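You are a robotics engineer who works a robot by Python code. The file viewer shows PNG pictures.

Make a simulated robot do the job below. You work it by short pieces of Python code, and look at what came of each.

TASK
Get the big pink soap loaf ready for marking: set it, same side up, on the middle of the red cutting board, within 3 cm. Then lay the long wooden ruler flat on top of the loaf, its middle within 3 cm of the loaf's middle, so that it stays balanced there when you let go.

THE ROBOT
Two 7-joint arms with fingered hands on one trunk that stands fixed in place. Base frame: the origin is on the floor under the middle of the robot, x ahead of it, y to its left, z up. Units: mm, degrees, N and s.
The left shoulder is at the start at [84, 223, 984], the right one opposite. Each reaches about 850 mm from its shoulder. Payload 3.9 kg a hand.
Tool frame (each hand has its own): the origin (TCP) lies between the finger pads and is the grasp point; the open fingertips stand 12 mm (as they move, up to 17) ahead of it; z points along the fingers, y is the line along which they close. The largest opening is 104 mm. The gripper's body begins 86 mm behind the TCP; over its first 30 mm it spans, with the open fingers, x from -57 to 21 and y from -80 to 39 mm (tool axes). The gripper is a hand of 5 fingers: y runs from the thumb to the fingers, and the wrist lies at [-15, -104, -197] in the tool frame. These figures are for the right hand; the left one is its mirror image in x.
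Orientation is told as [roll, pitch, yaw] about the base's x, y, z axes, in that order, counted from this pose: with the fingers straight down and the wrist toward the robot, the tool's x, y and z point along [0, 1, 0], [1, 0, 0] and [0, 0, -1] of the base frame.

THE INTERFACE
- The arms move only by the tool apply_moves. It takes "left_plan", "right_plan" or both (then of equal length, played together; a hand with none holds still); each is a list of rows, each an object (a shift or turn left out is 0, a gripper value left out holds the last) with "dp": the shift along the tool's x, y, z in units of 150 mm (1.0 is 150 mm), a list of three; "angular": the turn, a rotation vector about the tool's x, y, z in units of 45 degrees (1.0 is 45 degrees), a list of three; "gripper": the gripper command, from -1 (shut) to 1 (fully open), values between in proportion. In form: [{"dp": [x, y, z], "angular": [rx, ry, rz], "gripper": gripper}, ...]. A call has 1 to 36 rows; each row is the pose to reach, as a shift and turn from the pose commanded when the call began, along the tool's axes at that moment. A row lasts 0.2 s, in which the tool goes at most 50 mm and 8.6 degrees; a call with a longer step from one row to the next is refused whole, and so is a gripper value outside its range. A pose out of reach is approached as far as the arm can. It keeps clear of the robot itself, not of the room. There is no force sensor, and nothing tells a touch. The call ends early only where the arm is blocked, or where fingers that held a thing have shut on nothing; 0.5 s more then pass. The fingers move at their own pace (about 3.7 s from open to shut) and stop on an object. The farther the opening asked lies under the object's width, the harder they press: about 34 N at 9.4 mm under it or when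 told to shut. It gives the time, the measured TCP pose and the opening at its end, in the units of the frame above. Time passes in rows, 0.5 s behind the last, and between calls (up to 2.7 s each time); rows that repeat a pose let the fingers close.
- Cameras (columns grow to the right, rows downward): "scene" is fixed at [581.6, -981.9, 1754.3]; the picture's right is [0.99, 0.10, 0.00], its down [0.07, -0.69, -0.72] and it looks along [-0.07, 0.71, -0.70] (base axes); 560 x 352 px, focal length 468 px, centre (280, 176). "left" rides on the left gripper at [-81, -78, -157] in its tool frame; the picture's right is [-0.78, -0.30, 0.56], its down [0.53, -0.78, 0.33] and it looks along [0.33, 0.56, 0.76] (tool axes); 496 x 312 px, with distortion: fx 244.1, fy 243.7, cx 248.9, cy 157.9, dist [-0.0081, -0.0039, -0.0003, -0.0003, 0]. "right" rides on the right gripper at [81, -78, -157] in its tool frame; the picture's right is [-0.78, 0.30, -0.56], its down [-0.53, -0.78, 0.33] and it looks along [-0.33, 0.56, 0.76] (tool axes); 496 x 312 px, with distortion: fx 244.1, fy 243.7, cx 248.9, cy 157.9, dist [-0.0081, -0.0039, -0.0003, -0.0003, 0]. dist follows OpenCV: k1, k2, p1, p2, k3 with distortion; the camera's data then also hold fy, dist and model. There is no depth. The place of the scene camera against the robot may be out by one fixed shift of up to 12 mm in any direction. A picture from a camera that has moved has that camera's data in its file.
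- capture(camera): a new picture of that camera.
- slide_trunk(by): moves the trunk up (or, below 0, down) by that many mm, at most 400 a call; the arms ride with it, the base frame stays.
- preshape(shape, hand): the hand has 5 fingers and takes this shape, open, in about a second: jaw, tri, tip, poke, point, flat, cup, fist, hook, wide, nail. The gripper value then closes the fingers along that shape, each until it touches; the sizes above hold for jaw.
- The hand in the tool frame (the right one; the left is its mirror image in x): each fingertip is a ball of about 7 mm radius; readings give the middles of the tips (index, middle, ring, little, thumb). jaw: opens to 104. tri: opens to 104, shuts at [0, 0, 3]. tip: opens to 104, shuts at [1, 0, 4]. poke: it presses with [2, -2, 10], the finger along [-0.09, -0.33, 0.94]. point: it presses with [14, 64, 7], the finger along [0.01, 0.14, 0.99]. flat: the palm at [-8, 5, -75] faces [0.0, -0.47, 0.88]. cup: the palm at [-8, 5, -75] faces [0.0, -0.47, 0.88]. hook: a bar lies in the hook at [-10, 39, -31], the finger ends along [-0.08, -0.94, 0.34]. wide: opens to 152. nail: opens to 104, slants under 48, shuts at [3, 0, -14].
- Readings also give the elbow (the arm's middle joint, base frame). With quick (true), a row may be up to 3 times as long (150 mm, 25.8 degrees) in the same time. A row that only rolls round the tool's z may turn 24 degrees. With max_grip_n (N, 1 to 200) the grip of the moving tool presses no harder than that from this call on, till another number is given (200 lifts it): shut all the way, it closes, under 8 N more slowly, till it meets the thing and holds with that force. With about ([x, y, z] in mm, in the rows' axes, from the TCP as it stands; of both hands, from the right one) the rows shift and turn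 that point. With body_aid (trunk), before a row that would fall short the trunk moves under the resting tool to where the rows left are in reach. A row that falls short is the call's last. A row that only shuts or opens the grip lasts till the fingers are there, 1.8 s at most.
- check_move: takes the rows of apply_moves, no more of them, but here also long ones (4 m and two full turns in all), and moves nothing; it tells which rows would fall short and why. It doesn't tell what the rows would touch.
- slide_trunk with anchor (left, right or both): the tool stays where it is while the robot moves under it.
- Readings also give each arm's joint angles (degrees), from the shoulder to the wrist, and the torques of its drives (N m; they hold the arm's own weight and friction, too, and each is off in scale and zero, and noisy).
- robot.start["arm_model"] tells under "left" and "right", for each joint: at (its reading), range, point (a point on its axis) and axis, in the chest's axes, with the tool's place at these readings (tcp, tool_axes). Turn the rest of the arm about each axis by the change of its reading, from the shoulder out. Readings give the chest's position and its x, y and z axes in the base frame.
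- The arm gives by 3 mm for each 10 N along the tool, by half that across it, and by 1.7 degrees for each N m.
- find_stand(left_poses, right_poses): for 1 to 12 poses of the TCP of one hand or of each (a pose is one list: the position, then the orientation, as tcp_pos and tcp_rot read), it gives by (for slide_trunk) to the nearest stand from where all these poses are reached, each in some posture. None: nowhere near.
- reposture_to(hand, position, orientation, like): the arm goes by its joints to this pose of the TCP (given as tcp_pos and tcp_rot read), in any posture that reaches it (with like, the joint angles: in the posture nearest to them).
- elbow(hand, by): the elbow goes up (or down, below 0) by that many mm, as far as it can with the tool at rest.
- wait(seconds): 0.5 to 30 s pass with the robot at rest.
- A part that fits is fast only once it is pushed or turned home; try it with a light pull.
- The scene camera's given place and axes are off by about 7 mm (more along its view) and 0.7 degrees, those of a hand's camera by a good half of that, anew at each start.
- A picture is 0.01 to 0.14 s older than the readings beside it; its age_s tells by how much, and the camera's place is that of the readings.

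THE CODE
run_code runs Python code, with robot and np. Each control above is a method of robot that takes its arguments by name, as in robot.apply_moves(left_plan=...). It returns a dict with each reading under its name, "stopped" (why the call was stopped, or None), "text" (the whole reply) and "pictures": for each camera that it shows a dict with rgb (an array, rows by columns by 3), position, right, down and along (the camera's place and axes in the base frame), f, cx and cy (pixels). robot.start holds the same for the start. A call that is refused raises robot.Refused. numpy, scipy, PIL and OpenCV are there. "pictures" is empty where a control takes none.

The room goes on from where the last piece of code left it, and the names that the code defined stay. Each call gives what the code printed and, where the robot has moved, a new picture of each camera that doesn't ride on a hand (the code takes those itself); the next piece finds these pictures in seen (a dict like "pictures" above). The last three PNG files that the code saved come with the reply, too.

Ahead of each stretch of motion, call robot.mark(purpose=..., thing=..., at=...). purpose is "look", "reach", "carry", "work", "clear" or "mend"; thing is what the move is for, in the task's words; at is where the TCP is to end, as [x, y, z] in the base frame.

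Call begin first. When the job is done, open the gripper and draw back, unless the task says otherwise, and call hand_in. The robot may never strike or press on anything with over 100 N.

Request:
begin()

```text
The code runs in /workdir/runs/start0.
t: 0.0
left_tcp_pos: [435.0, -32.7, 1180.6]
left_tcp_rot: [0.1, 0.2, 0.0]
left_opening: 103.5
left_shape: jaw
left_fingertips: [[-6.6, 58.4, 3.3], [11.3, 59.8, 4.0], [28.5, 60.0, 0.2], [43.1, 57.1, -18.6], [0.2, -58.8, 1.6]]
left_joint angles: [147.5, 5.7, -65.8, 75.7, 89.2, -115.2, 71.2]
left_joint torques: [17.34, 2.14, 4.57, -3.23, -0.93, 0.35, 0.04]
left_elbow: [321.3, 236.7, 1208.5]
right_tcp_pos: [338.1, -340.2, 1146.7]
right_tcp_rot: [0.1, 0.0, 0.2]
right_opening: 103.6
right_shape: jaw
right_fingertips: [[6.3, 57.9, 2.8], [-11.3, 58.9, 3.9], [-28.0, 59.1, -0.1], [-42.8, 57.3, -18.6], [-0.1, -58.6, 1.6]]
right_joint angles: [169.7, 68.6, -85.8, 106.2, 109.4, -115.2, 42.2]
right_joint torques: [4.58, -8.72, 2.25, -3.7, -0.43, 0.72, 0.07]
right_elbow: [141.7, -520.0, 1112.3]
trunk travel left (down, up): [-118.0, 273.0]
chest position: [46.6, -3.0, 992.7]
chest axes: [[0.965, 0.0007, -0.2624], [-0.0002, 1.0, 0.0019], [0.2624, -0.0017, 0.965]]
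at 0 s; pictures: scene
```

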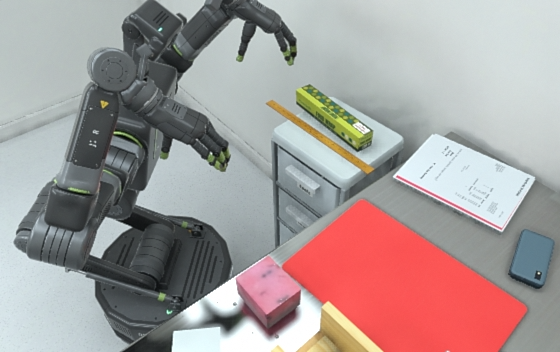

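```python
import cv2, json
from PIL import Image
print(robot.start.keys())
print(json.dumps(robot.start['arm_model'],default=str)[:5000])
P={}
for c in ['scene','left','right']:
    r=robot.capture(camera=c)
    p=r['pictures'][c]; P[c]=p
    print({k:v for k,v in p.items() if k!='rgb'})
    Image.fromarray(p['rgb']).resize((p['rgb'].shape[1]*3,p['rgb'].shape[0]*3),Image.BICUBIC).save(c+'0.png')
```

```text
dict_keys(['stopped', 'text', 't', 'left_tcp_pos', 'left_tcp_rot', 'left_opening', 'left_shape', 'left_fingertips', 'left_joint angles', 'left_joint torques', 'left_elbow', 'right_tcp_pos', 'right_tcp_rot', 'right_opening', 'right_shape', 'right_fingertips', 'right_joint angles', 'right_joint torques', 'right_elbow', 'trunk travel left (down, up)', 'chest position', 'chest axes', 'pictures', 'arm_model'])
{"left": {"at": [147.48, 5.69, -65.83, 75.74, 89.22, -115.22, 71.15], "range": [[-66.0, 170.0], [-23.0, 147.0], [-147.0, 147.0], [2.0, 144.0], [-164.0, 164.0], [-115.0, 115.0], [-172.0, 172.0]], "point": [[38.5, 155.4, 0.1], [38.5, 224.9, -0.1], [91.0, 234.8, 82.5], [207.5, 239.7, 280.9], [204.1, 163.4, 343.7], [171.8, -12.3, 445.6], [215.3, -12.4, 411.8]], "axis": [[-0.0005, -1.0, 0.0018], [-0.844, 0.0014, 0.5364], [-0.5338, -0.1005, -0.8396], [0.7916, -0.4087, -0.4543], [0.1568, 0.8544, -0.4953], [-0.5798, -0.3264, -0.7465], [-0.7901, 0.0017, 0.6129]], "slides": [false, false, false, false, false, false, false], "tcp": [324.4, -27.8, 282.6], "tool_axes": [[-0.0008, 1.0, -0.0038], [0.965, 0.0018, 0.2622], [0.2622, -0.0035, -0.965]]}, "right": {"at": [169.67, 68.62, -85.76, 106.19, 109.4, -115.2, 42.2], "range": [[-66.0, 170.0], [-23.0, 147.0], [-147.0, 147.0], [2.0, 144.0], [-164.0, 164.0], [-115.0, 115.0], [-172.0, 172.0]], "point": [[38.4, -151.7, 0.6], [38.3, -221.2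, 0.7], [44.6, -312.7, 36.2], [61.3, -518.8, 137.3], [69.9, -475.6, 225.8], [84.5, -350.1, 388.0], [128.0, -350.1, 354.4]], "axis": [[-0.0005, -1.0, 0.0018], [0.984, -0.0008, -0.178], [0.0644, -0.9306, 0.3604], [-0.9936, -0.0263, 0.1097], [0.071, 0.6101, 0.7891], [0.4128, -0.7382, 0.5336], [0.7914, 0.0006, -0.6113]], "slides": [false, false, false, false, false, false, false], "tcp": [237.3, -335.1, 225.4], "tool_axes": [[-0.0029, 1.0, -0.0027], [0.9645, 0.0035, 0.2642], [0.2642, -0.0018, -0.9645]]}}
{'position': array([ 581.6, -981.9, 1754.3]), 'right': array([0.9948, 0.1016, 0.    ]), 'down': array([ 0.0709, -0.6937, -0.7167]), 'along': array([-0.0728,  0.713 , -0.6973]), 'f': 468.1, 'cx': 280.0, 'cy': 176.0, 'age_s': 0.028}
{'position': array([ 358.8, -113.3, 1335.2]), 'right': array([-0.2955, -0.7763, -0.5568]), 'down': array([-0.7782,  0.5337, -0.3309]), 'along': array([ 0.5541,  0.3355, -0.7619]), 'f': 244.1, 'cx': 248.9, 'cy': 157.9, 'fy': 243.7, 'dist': array([-0.0081, -0.0039, -0.0003, -0.0003,  0.    ]), 'model': 'radial', 'age_s': 0.034}
{'position': array([ 258.9, -258.8, 1305.1]), 'right': array([ 0.2976, -0.7767,  0.5552]), 'down': array([-0.7753, -0.5359, -0.3342]), 'along': array([ 0.5571, -0.331 , -0.7616]), 'f': 244.1, 'cx': 248.9, 'cy': 157.9, 'fy': 243.7, 'dist': array([-0.0081, -0.0039, -0.0003, -0.0003,  0.    ]), 'model': 'radial', 'age_s': 0.025}
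at 0 s; pictures: scene0.png, left0.png, right0.png
```

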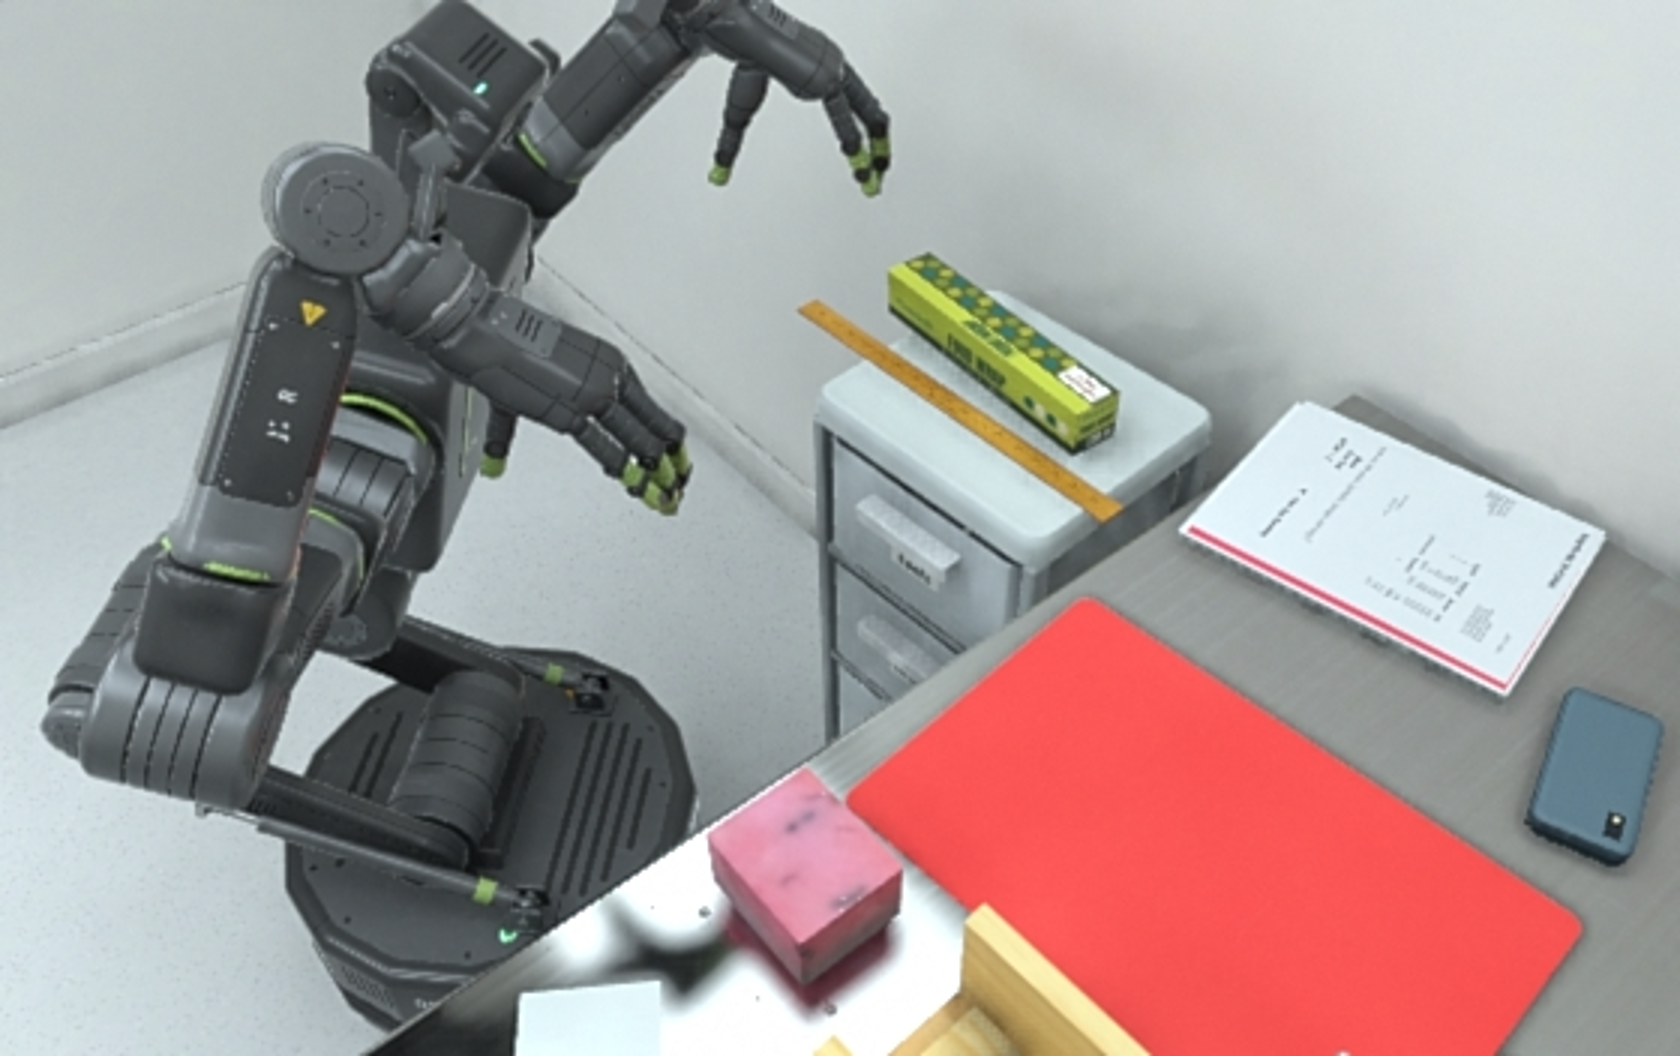

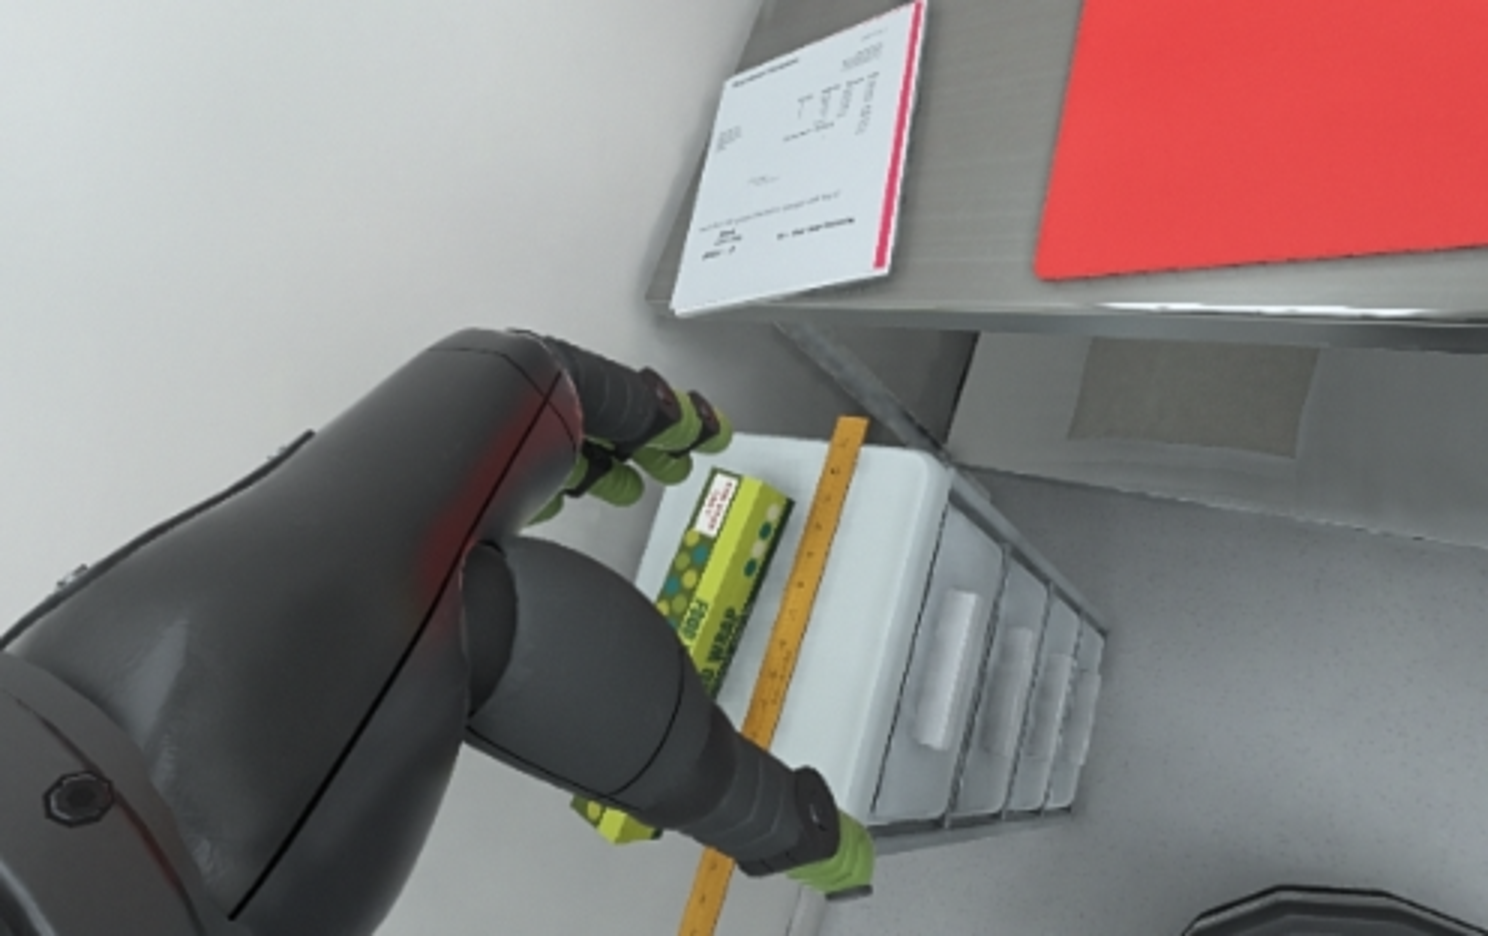

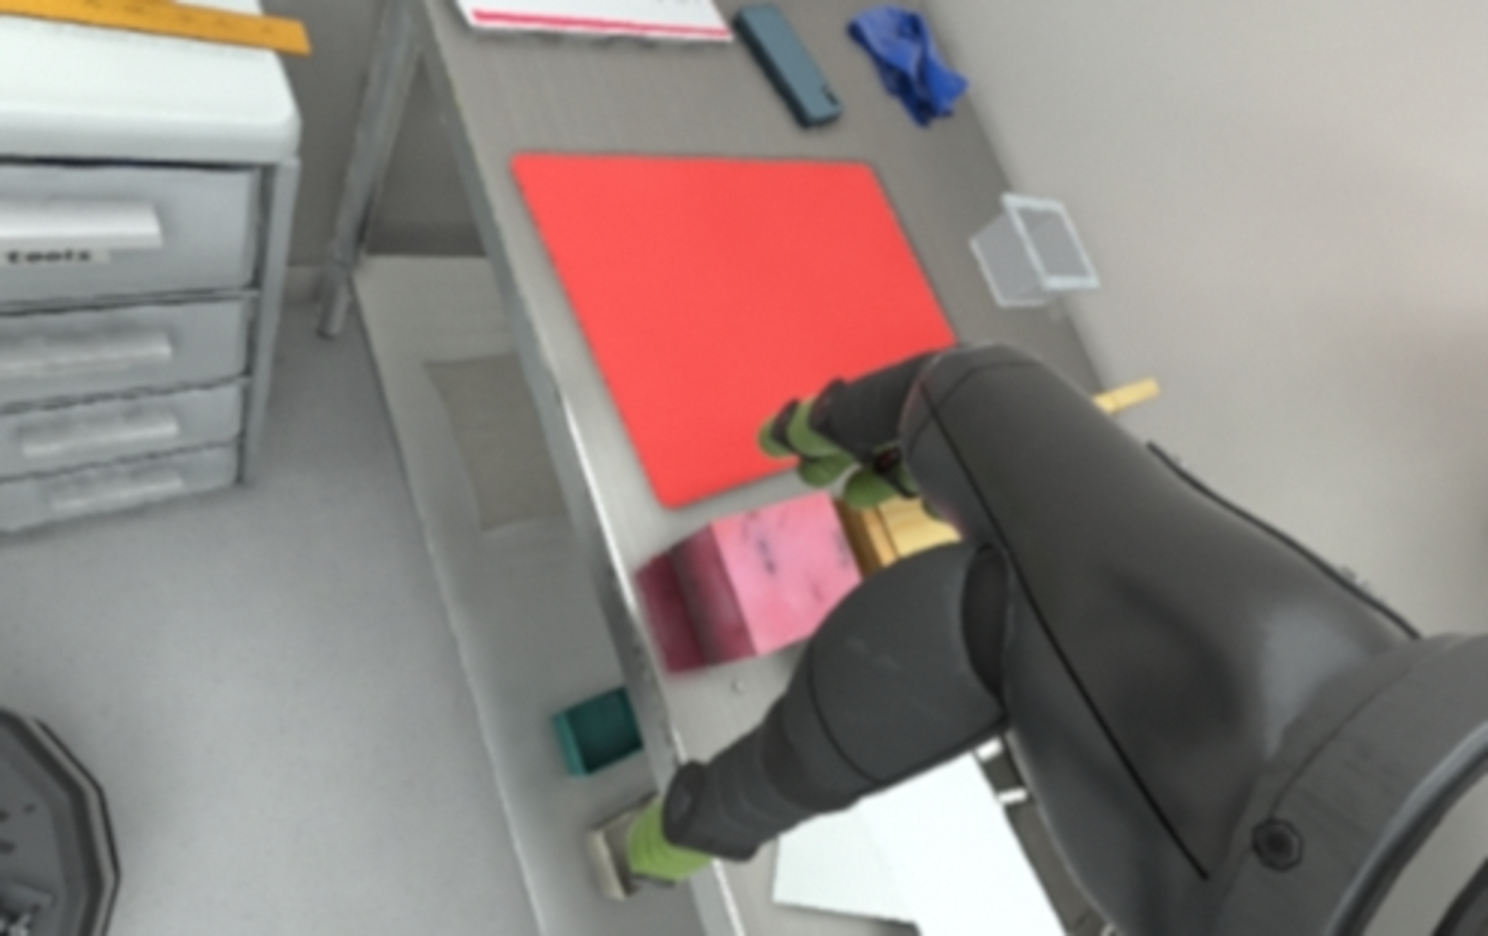

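```python
from PIL import ImageDraw
def ray(p,u,v):
    fy=p.get('fy',p['f'])
    if 'dist' in p:
        K=np.array([[p['f'],0,p['cx']],[0,fy,p['cy']],[0,0,1]])
        x,y=cv2.undistortPoints(np.array([[[u,v]]],float),K,np.array(p['dist']))[0,0]
    else:
        x,y=(u-p['cx'])/p['f'],(v-p['cy'])/fy
    d=x*np.array(p['right'])+y*np.array(p['down'])+np.array(p['along'])
    return np.array(p['position'],float),d/np.linalg.norm(d)
def proj(p,X):
    X=np.atleast_2d(np.array(X,float))-p['position']
    c=np.stack([X@p['right'],X@p['down'],X@p['along']],1)
    K=np.array([[p['f'],0,p['cx']],[0,p.get('fy',p['f']),p['cy']],[0,0,1]])
    return cv2.projectPoints(c,np.zeros(3),np.zeros(3),K,np.array(p.get('dist',np.zeros(5)),float))[0][:,0]
def tri(obs):
    A=np.zeros((3,3));b=np.zeros(3);R=[ray(*o) for o in obs]
    for o,d in R:
        M=np.eye(3)-np.outer(d,d);A+=M;b+=M@o
    X=np.linalg.solve(A,b)
    return X.round(1),[round(np.linalg.norm(np.cross(X-o,d)),1) for o,d in R]
def onz(p,u,v,z):
    o,d=ray(p,u,v);return (o+d*(z-o[2])/d[2]).round(1)
def crop(p,box,name,s=8,pts=None):
    x0,y0,x1,y1=box
    im=Image.fromarray(p['rgb']).crop(box).resize(((x1-x0)*s,(y1-y0)*s),Image.BICUBIC)
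    d=ImageDraw.Draw(im)
    st=10 if s>=5 else 20
    for x in range((x0//st+1)*st,x1,st):
        d.line([((x-x0)*s,0),((x-x0)*s,8)],fill='yellow');d.text(((x-x0)*s+2,8),str(x),fill='blue')
    for y in range((y0//st+1)*st,y1,st):
        d.line([(0,(y-y0)*s),(8,(y-y0)*s)],fill='yellow');d.text((10,(y-y0)*s-4),str(y),fill='blue')
    if pts is not None:
        for u,v in proj(p,pts):
            a,b=(u-x0)*s,(v-y0)*s
            d.ellipse([a-3,b-3,a+3,b+3],outline='cyan')
    im.save(name)
S,L,R=P['scene'],P['left'],P['right']
t=lambda p,a,b:(p,a/3,b/3)
print('board near-left',tri([t(S,1087,592),t(L,1035,281),t(R,510,153)]))
print('board near-right',tri([t(S,843,800),t(R,667,512)]))
print('board far-left',tri([t(S,1587,925),t(R,870,163)]))
print('ruler end a',tri([t(S,1104,521),t(L,868,418),t(R,311,53)]))
print('ruler end b',tri([t(S,1123,508),t(L,839,416),t(R,303,21)]))
print('loaf',tri([t(S,806,768),t(R,711,523)]),tri([t(S,709,836),t(R,757,655)]),tri([t(S,902,866),t(R,828,492)]))
print('paper',tri([t(S,1180,531),t(L,888,274),t(R,470,28)]))
crop(S,(220,240,350,352),'a.png',9);crop(S,(250,70,420,200),'b.png',8);crop(R,(190,140,340,250),'c.png',8)
```

```text
board near-left (array([ 694.1, -167.9,  883.9]), [np.float64(18.5), np.float64(9.1), np.float64(10.1)])
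board near-right (array([ 512.5, -390.4,  886.7]), [np.float64(12.7), np.float64(12.7)])
board far-left (array([1031.6, -442.4,  883.7]), [np.float64(13.0), np.float64(13.0)])
ruler end a (array([724.2,  -4.5, 811.4]), [np.float64(18.5), np.float64(7.8), np.float64(11.1)])
ruler end b (array([744.3,  16.7, 811.1]), [np.float64(17.4), np.float64(7.9), np.float64(10.6)])
loaf (array([ 489.2, -402.3,  941.2]), [np.float64(10.6), np.float64(10.6)]) (array([ 429.7, -462.1,  940.1]), [np.float64(10.4), np.float64(10.4)]) (array([ 562.2, -475.8,  942.5]), [np.float64(10.6), np.float64(10.6)])
paper (array([779. , -87.6, 883.1]), [np.float64(18.6), np.float64(6.6), np.float64(12.3)])
at 0 s; pictures: a.png, b.png, c.png
```

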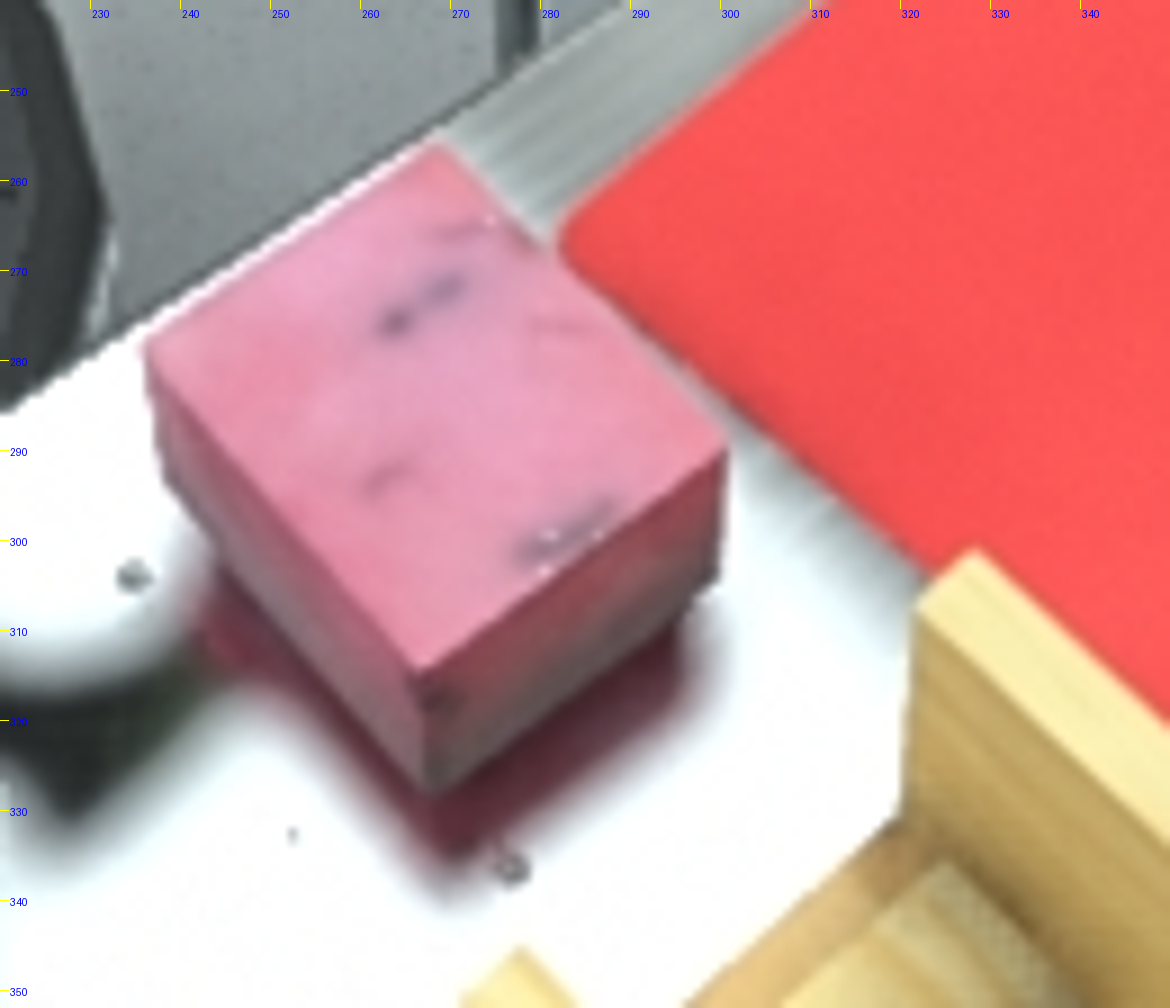

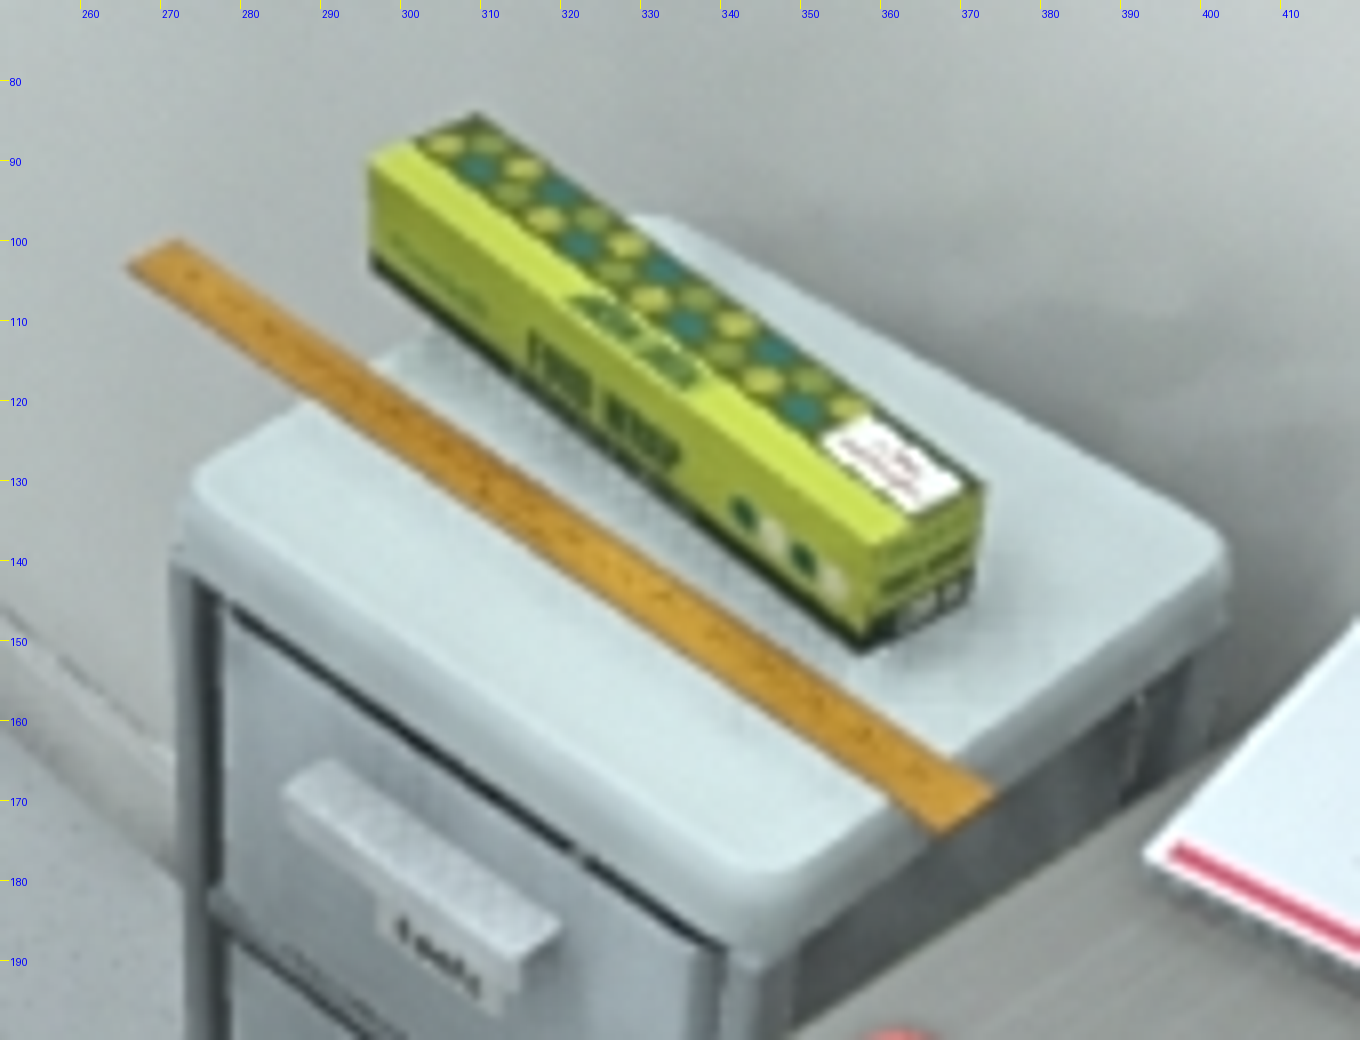

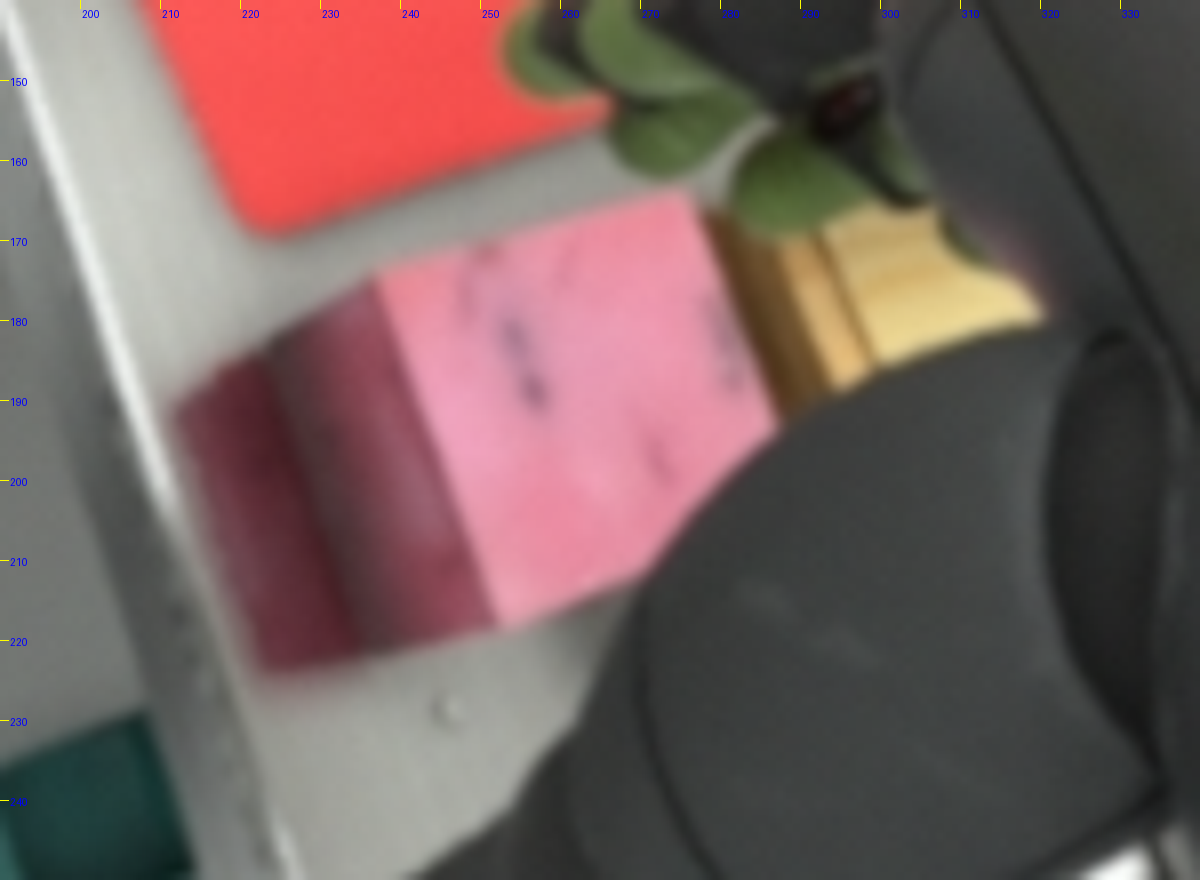

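```python
from scipy.spatial.transform import Rotation as Rot, Slerp
R0=np.array([[0,1,0],[1,0,0],[0,0,-1.]]).T
def RM(rpy): return Rot.from_euler('xyz',rpy,degrees=True).as_matrix()@R0
def RPY(M): return Rot.from_matrix(M@R0.T).as_euler('xyz',degrees=True)
st=robot.start
def tips(r,h): return np.array(r[h+'_tcp_pos'])+np.array(r[h+'_fingertips'])@RM(r[h+'_tcp_rot']).T
T=np.vstack([tips(st,'left'),tips(st,'right')])
print(proj(S,T).round(1)); print(proj(L,T[:5]).round(1)); print(proj(R,T[5:]).round(1))
crop(S,(140,30,310,185),'a.png',8,T);crop(L,(160,110,310,312),'b.png',6,T[:5]);crop(R,(190,110,340,312),'c.png',6,T[5:])
print(r['text'])
```

```text
[[283.5  69.3]
 [284.8  65.5]
 [285.6  60.2]
 [285.   49.9]
 [233.8  64.2]
 [218.3 162.8]
 [217.1 169.5]
 [215.3 174.1]
 [211.7 172.4]
 [158.1 160.6]]
[[238.7 143.6]
 [224.1 153.4]
 [207.9 161.6]
 [182.5 166. ]
 [278.6 284.7]]
[[259.2 144.5]
 [273.  154.4]
 [288.6 162.2]
 [313.6 165.8]
 [219.7 281.1]]
taken
at 0 s; pictures: a.png, b.png, c.png
```

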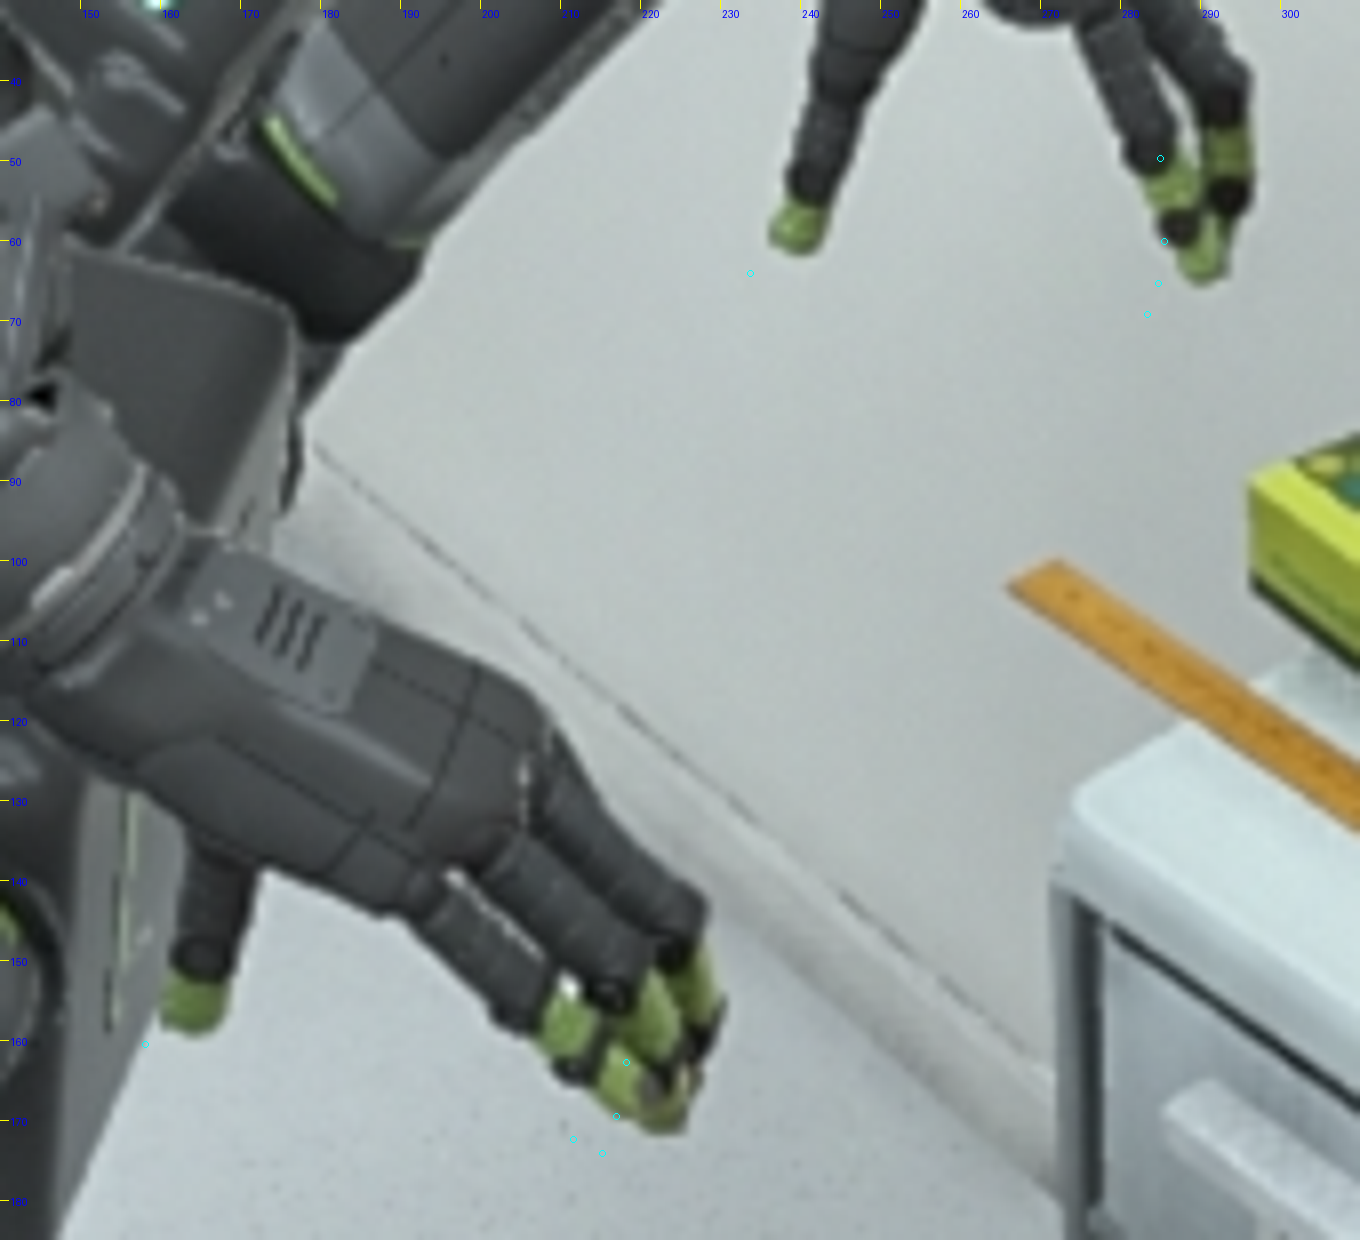

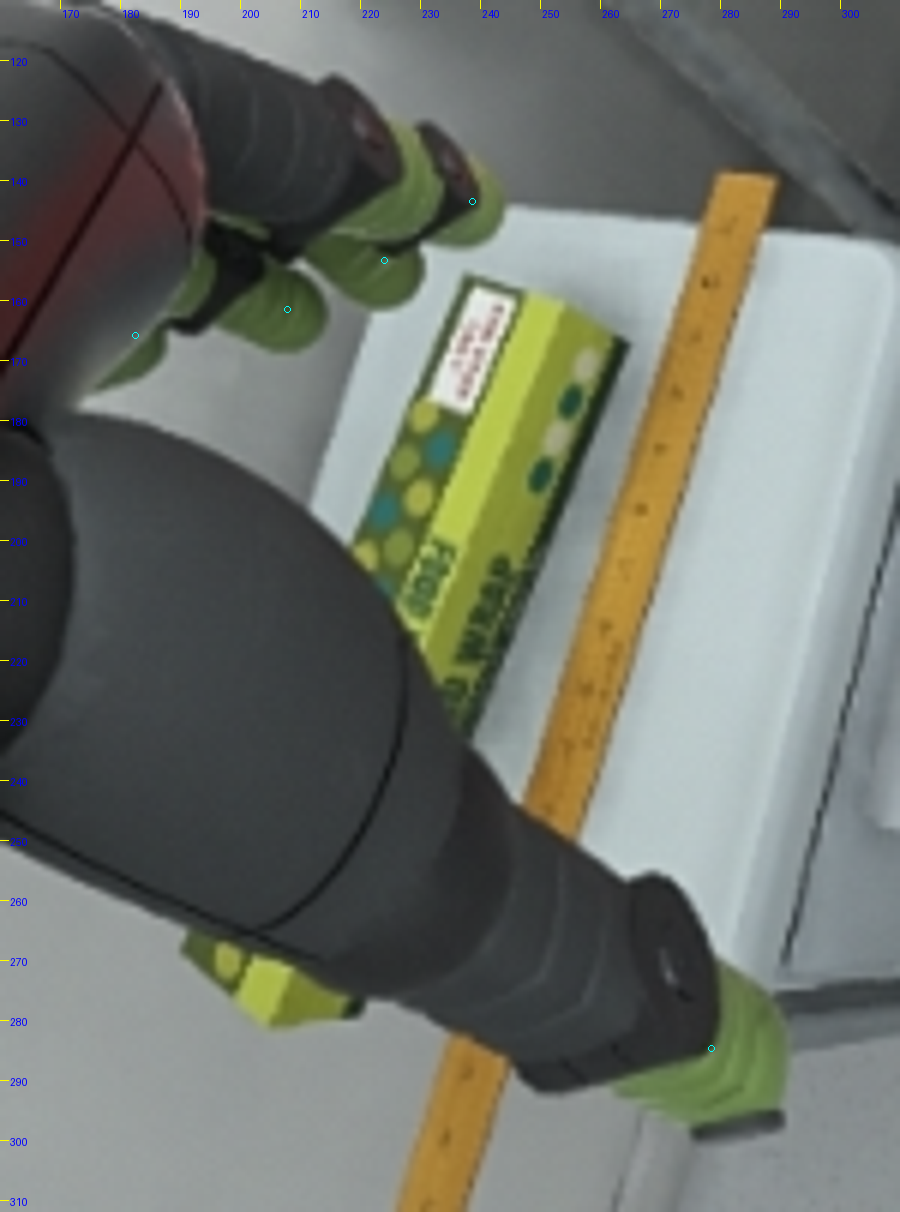

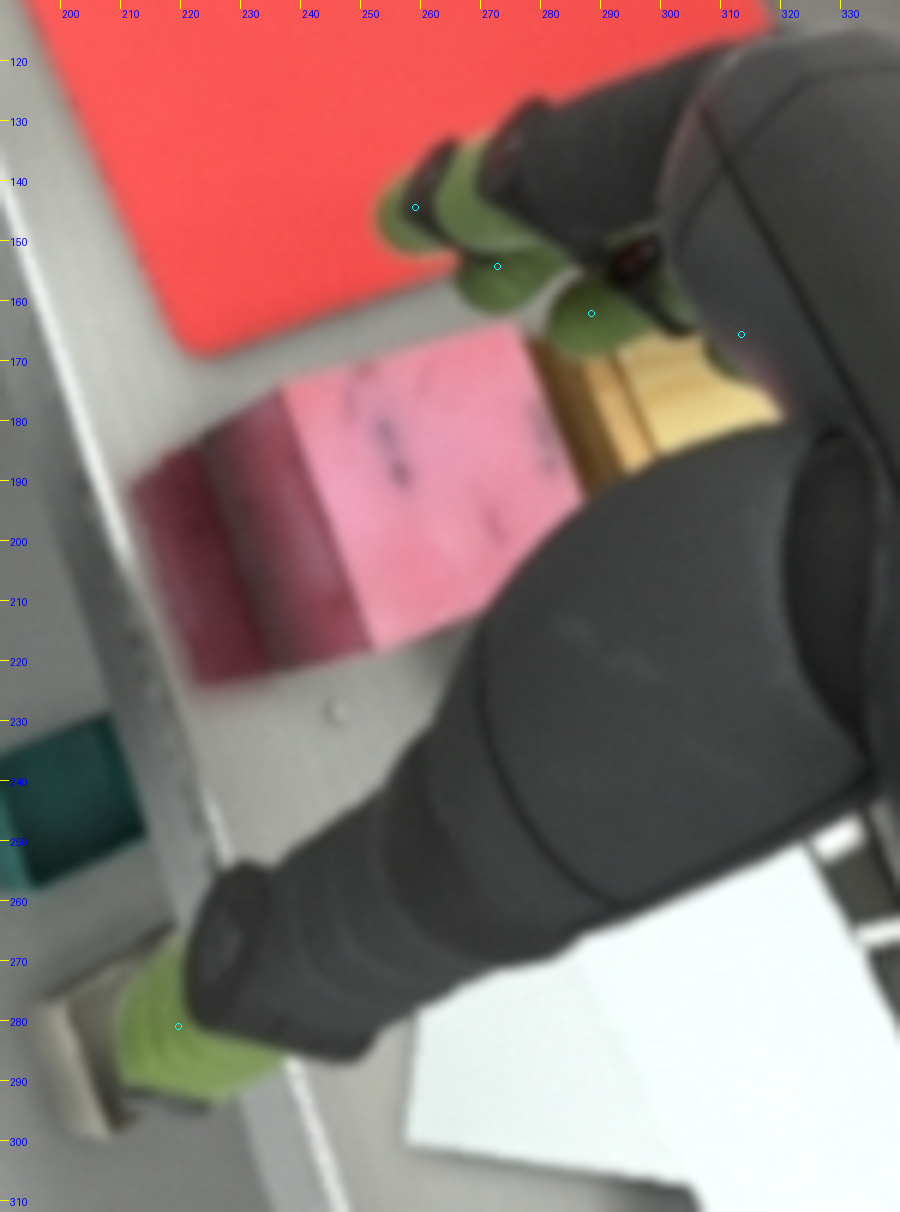

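```python
crop(S,(260,120,560,352),'a.png',5);crop(L,(200,0,400,280),'b.png',5);crop(R,(0,0,330,180),'c.png',5)
```

```text
at 0 s; pictures: a.png, b.png, c.png
```

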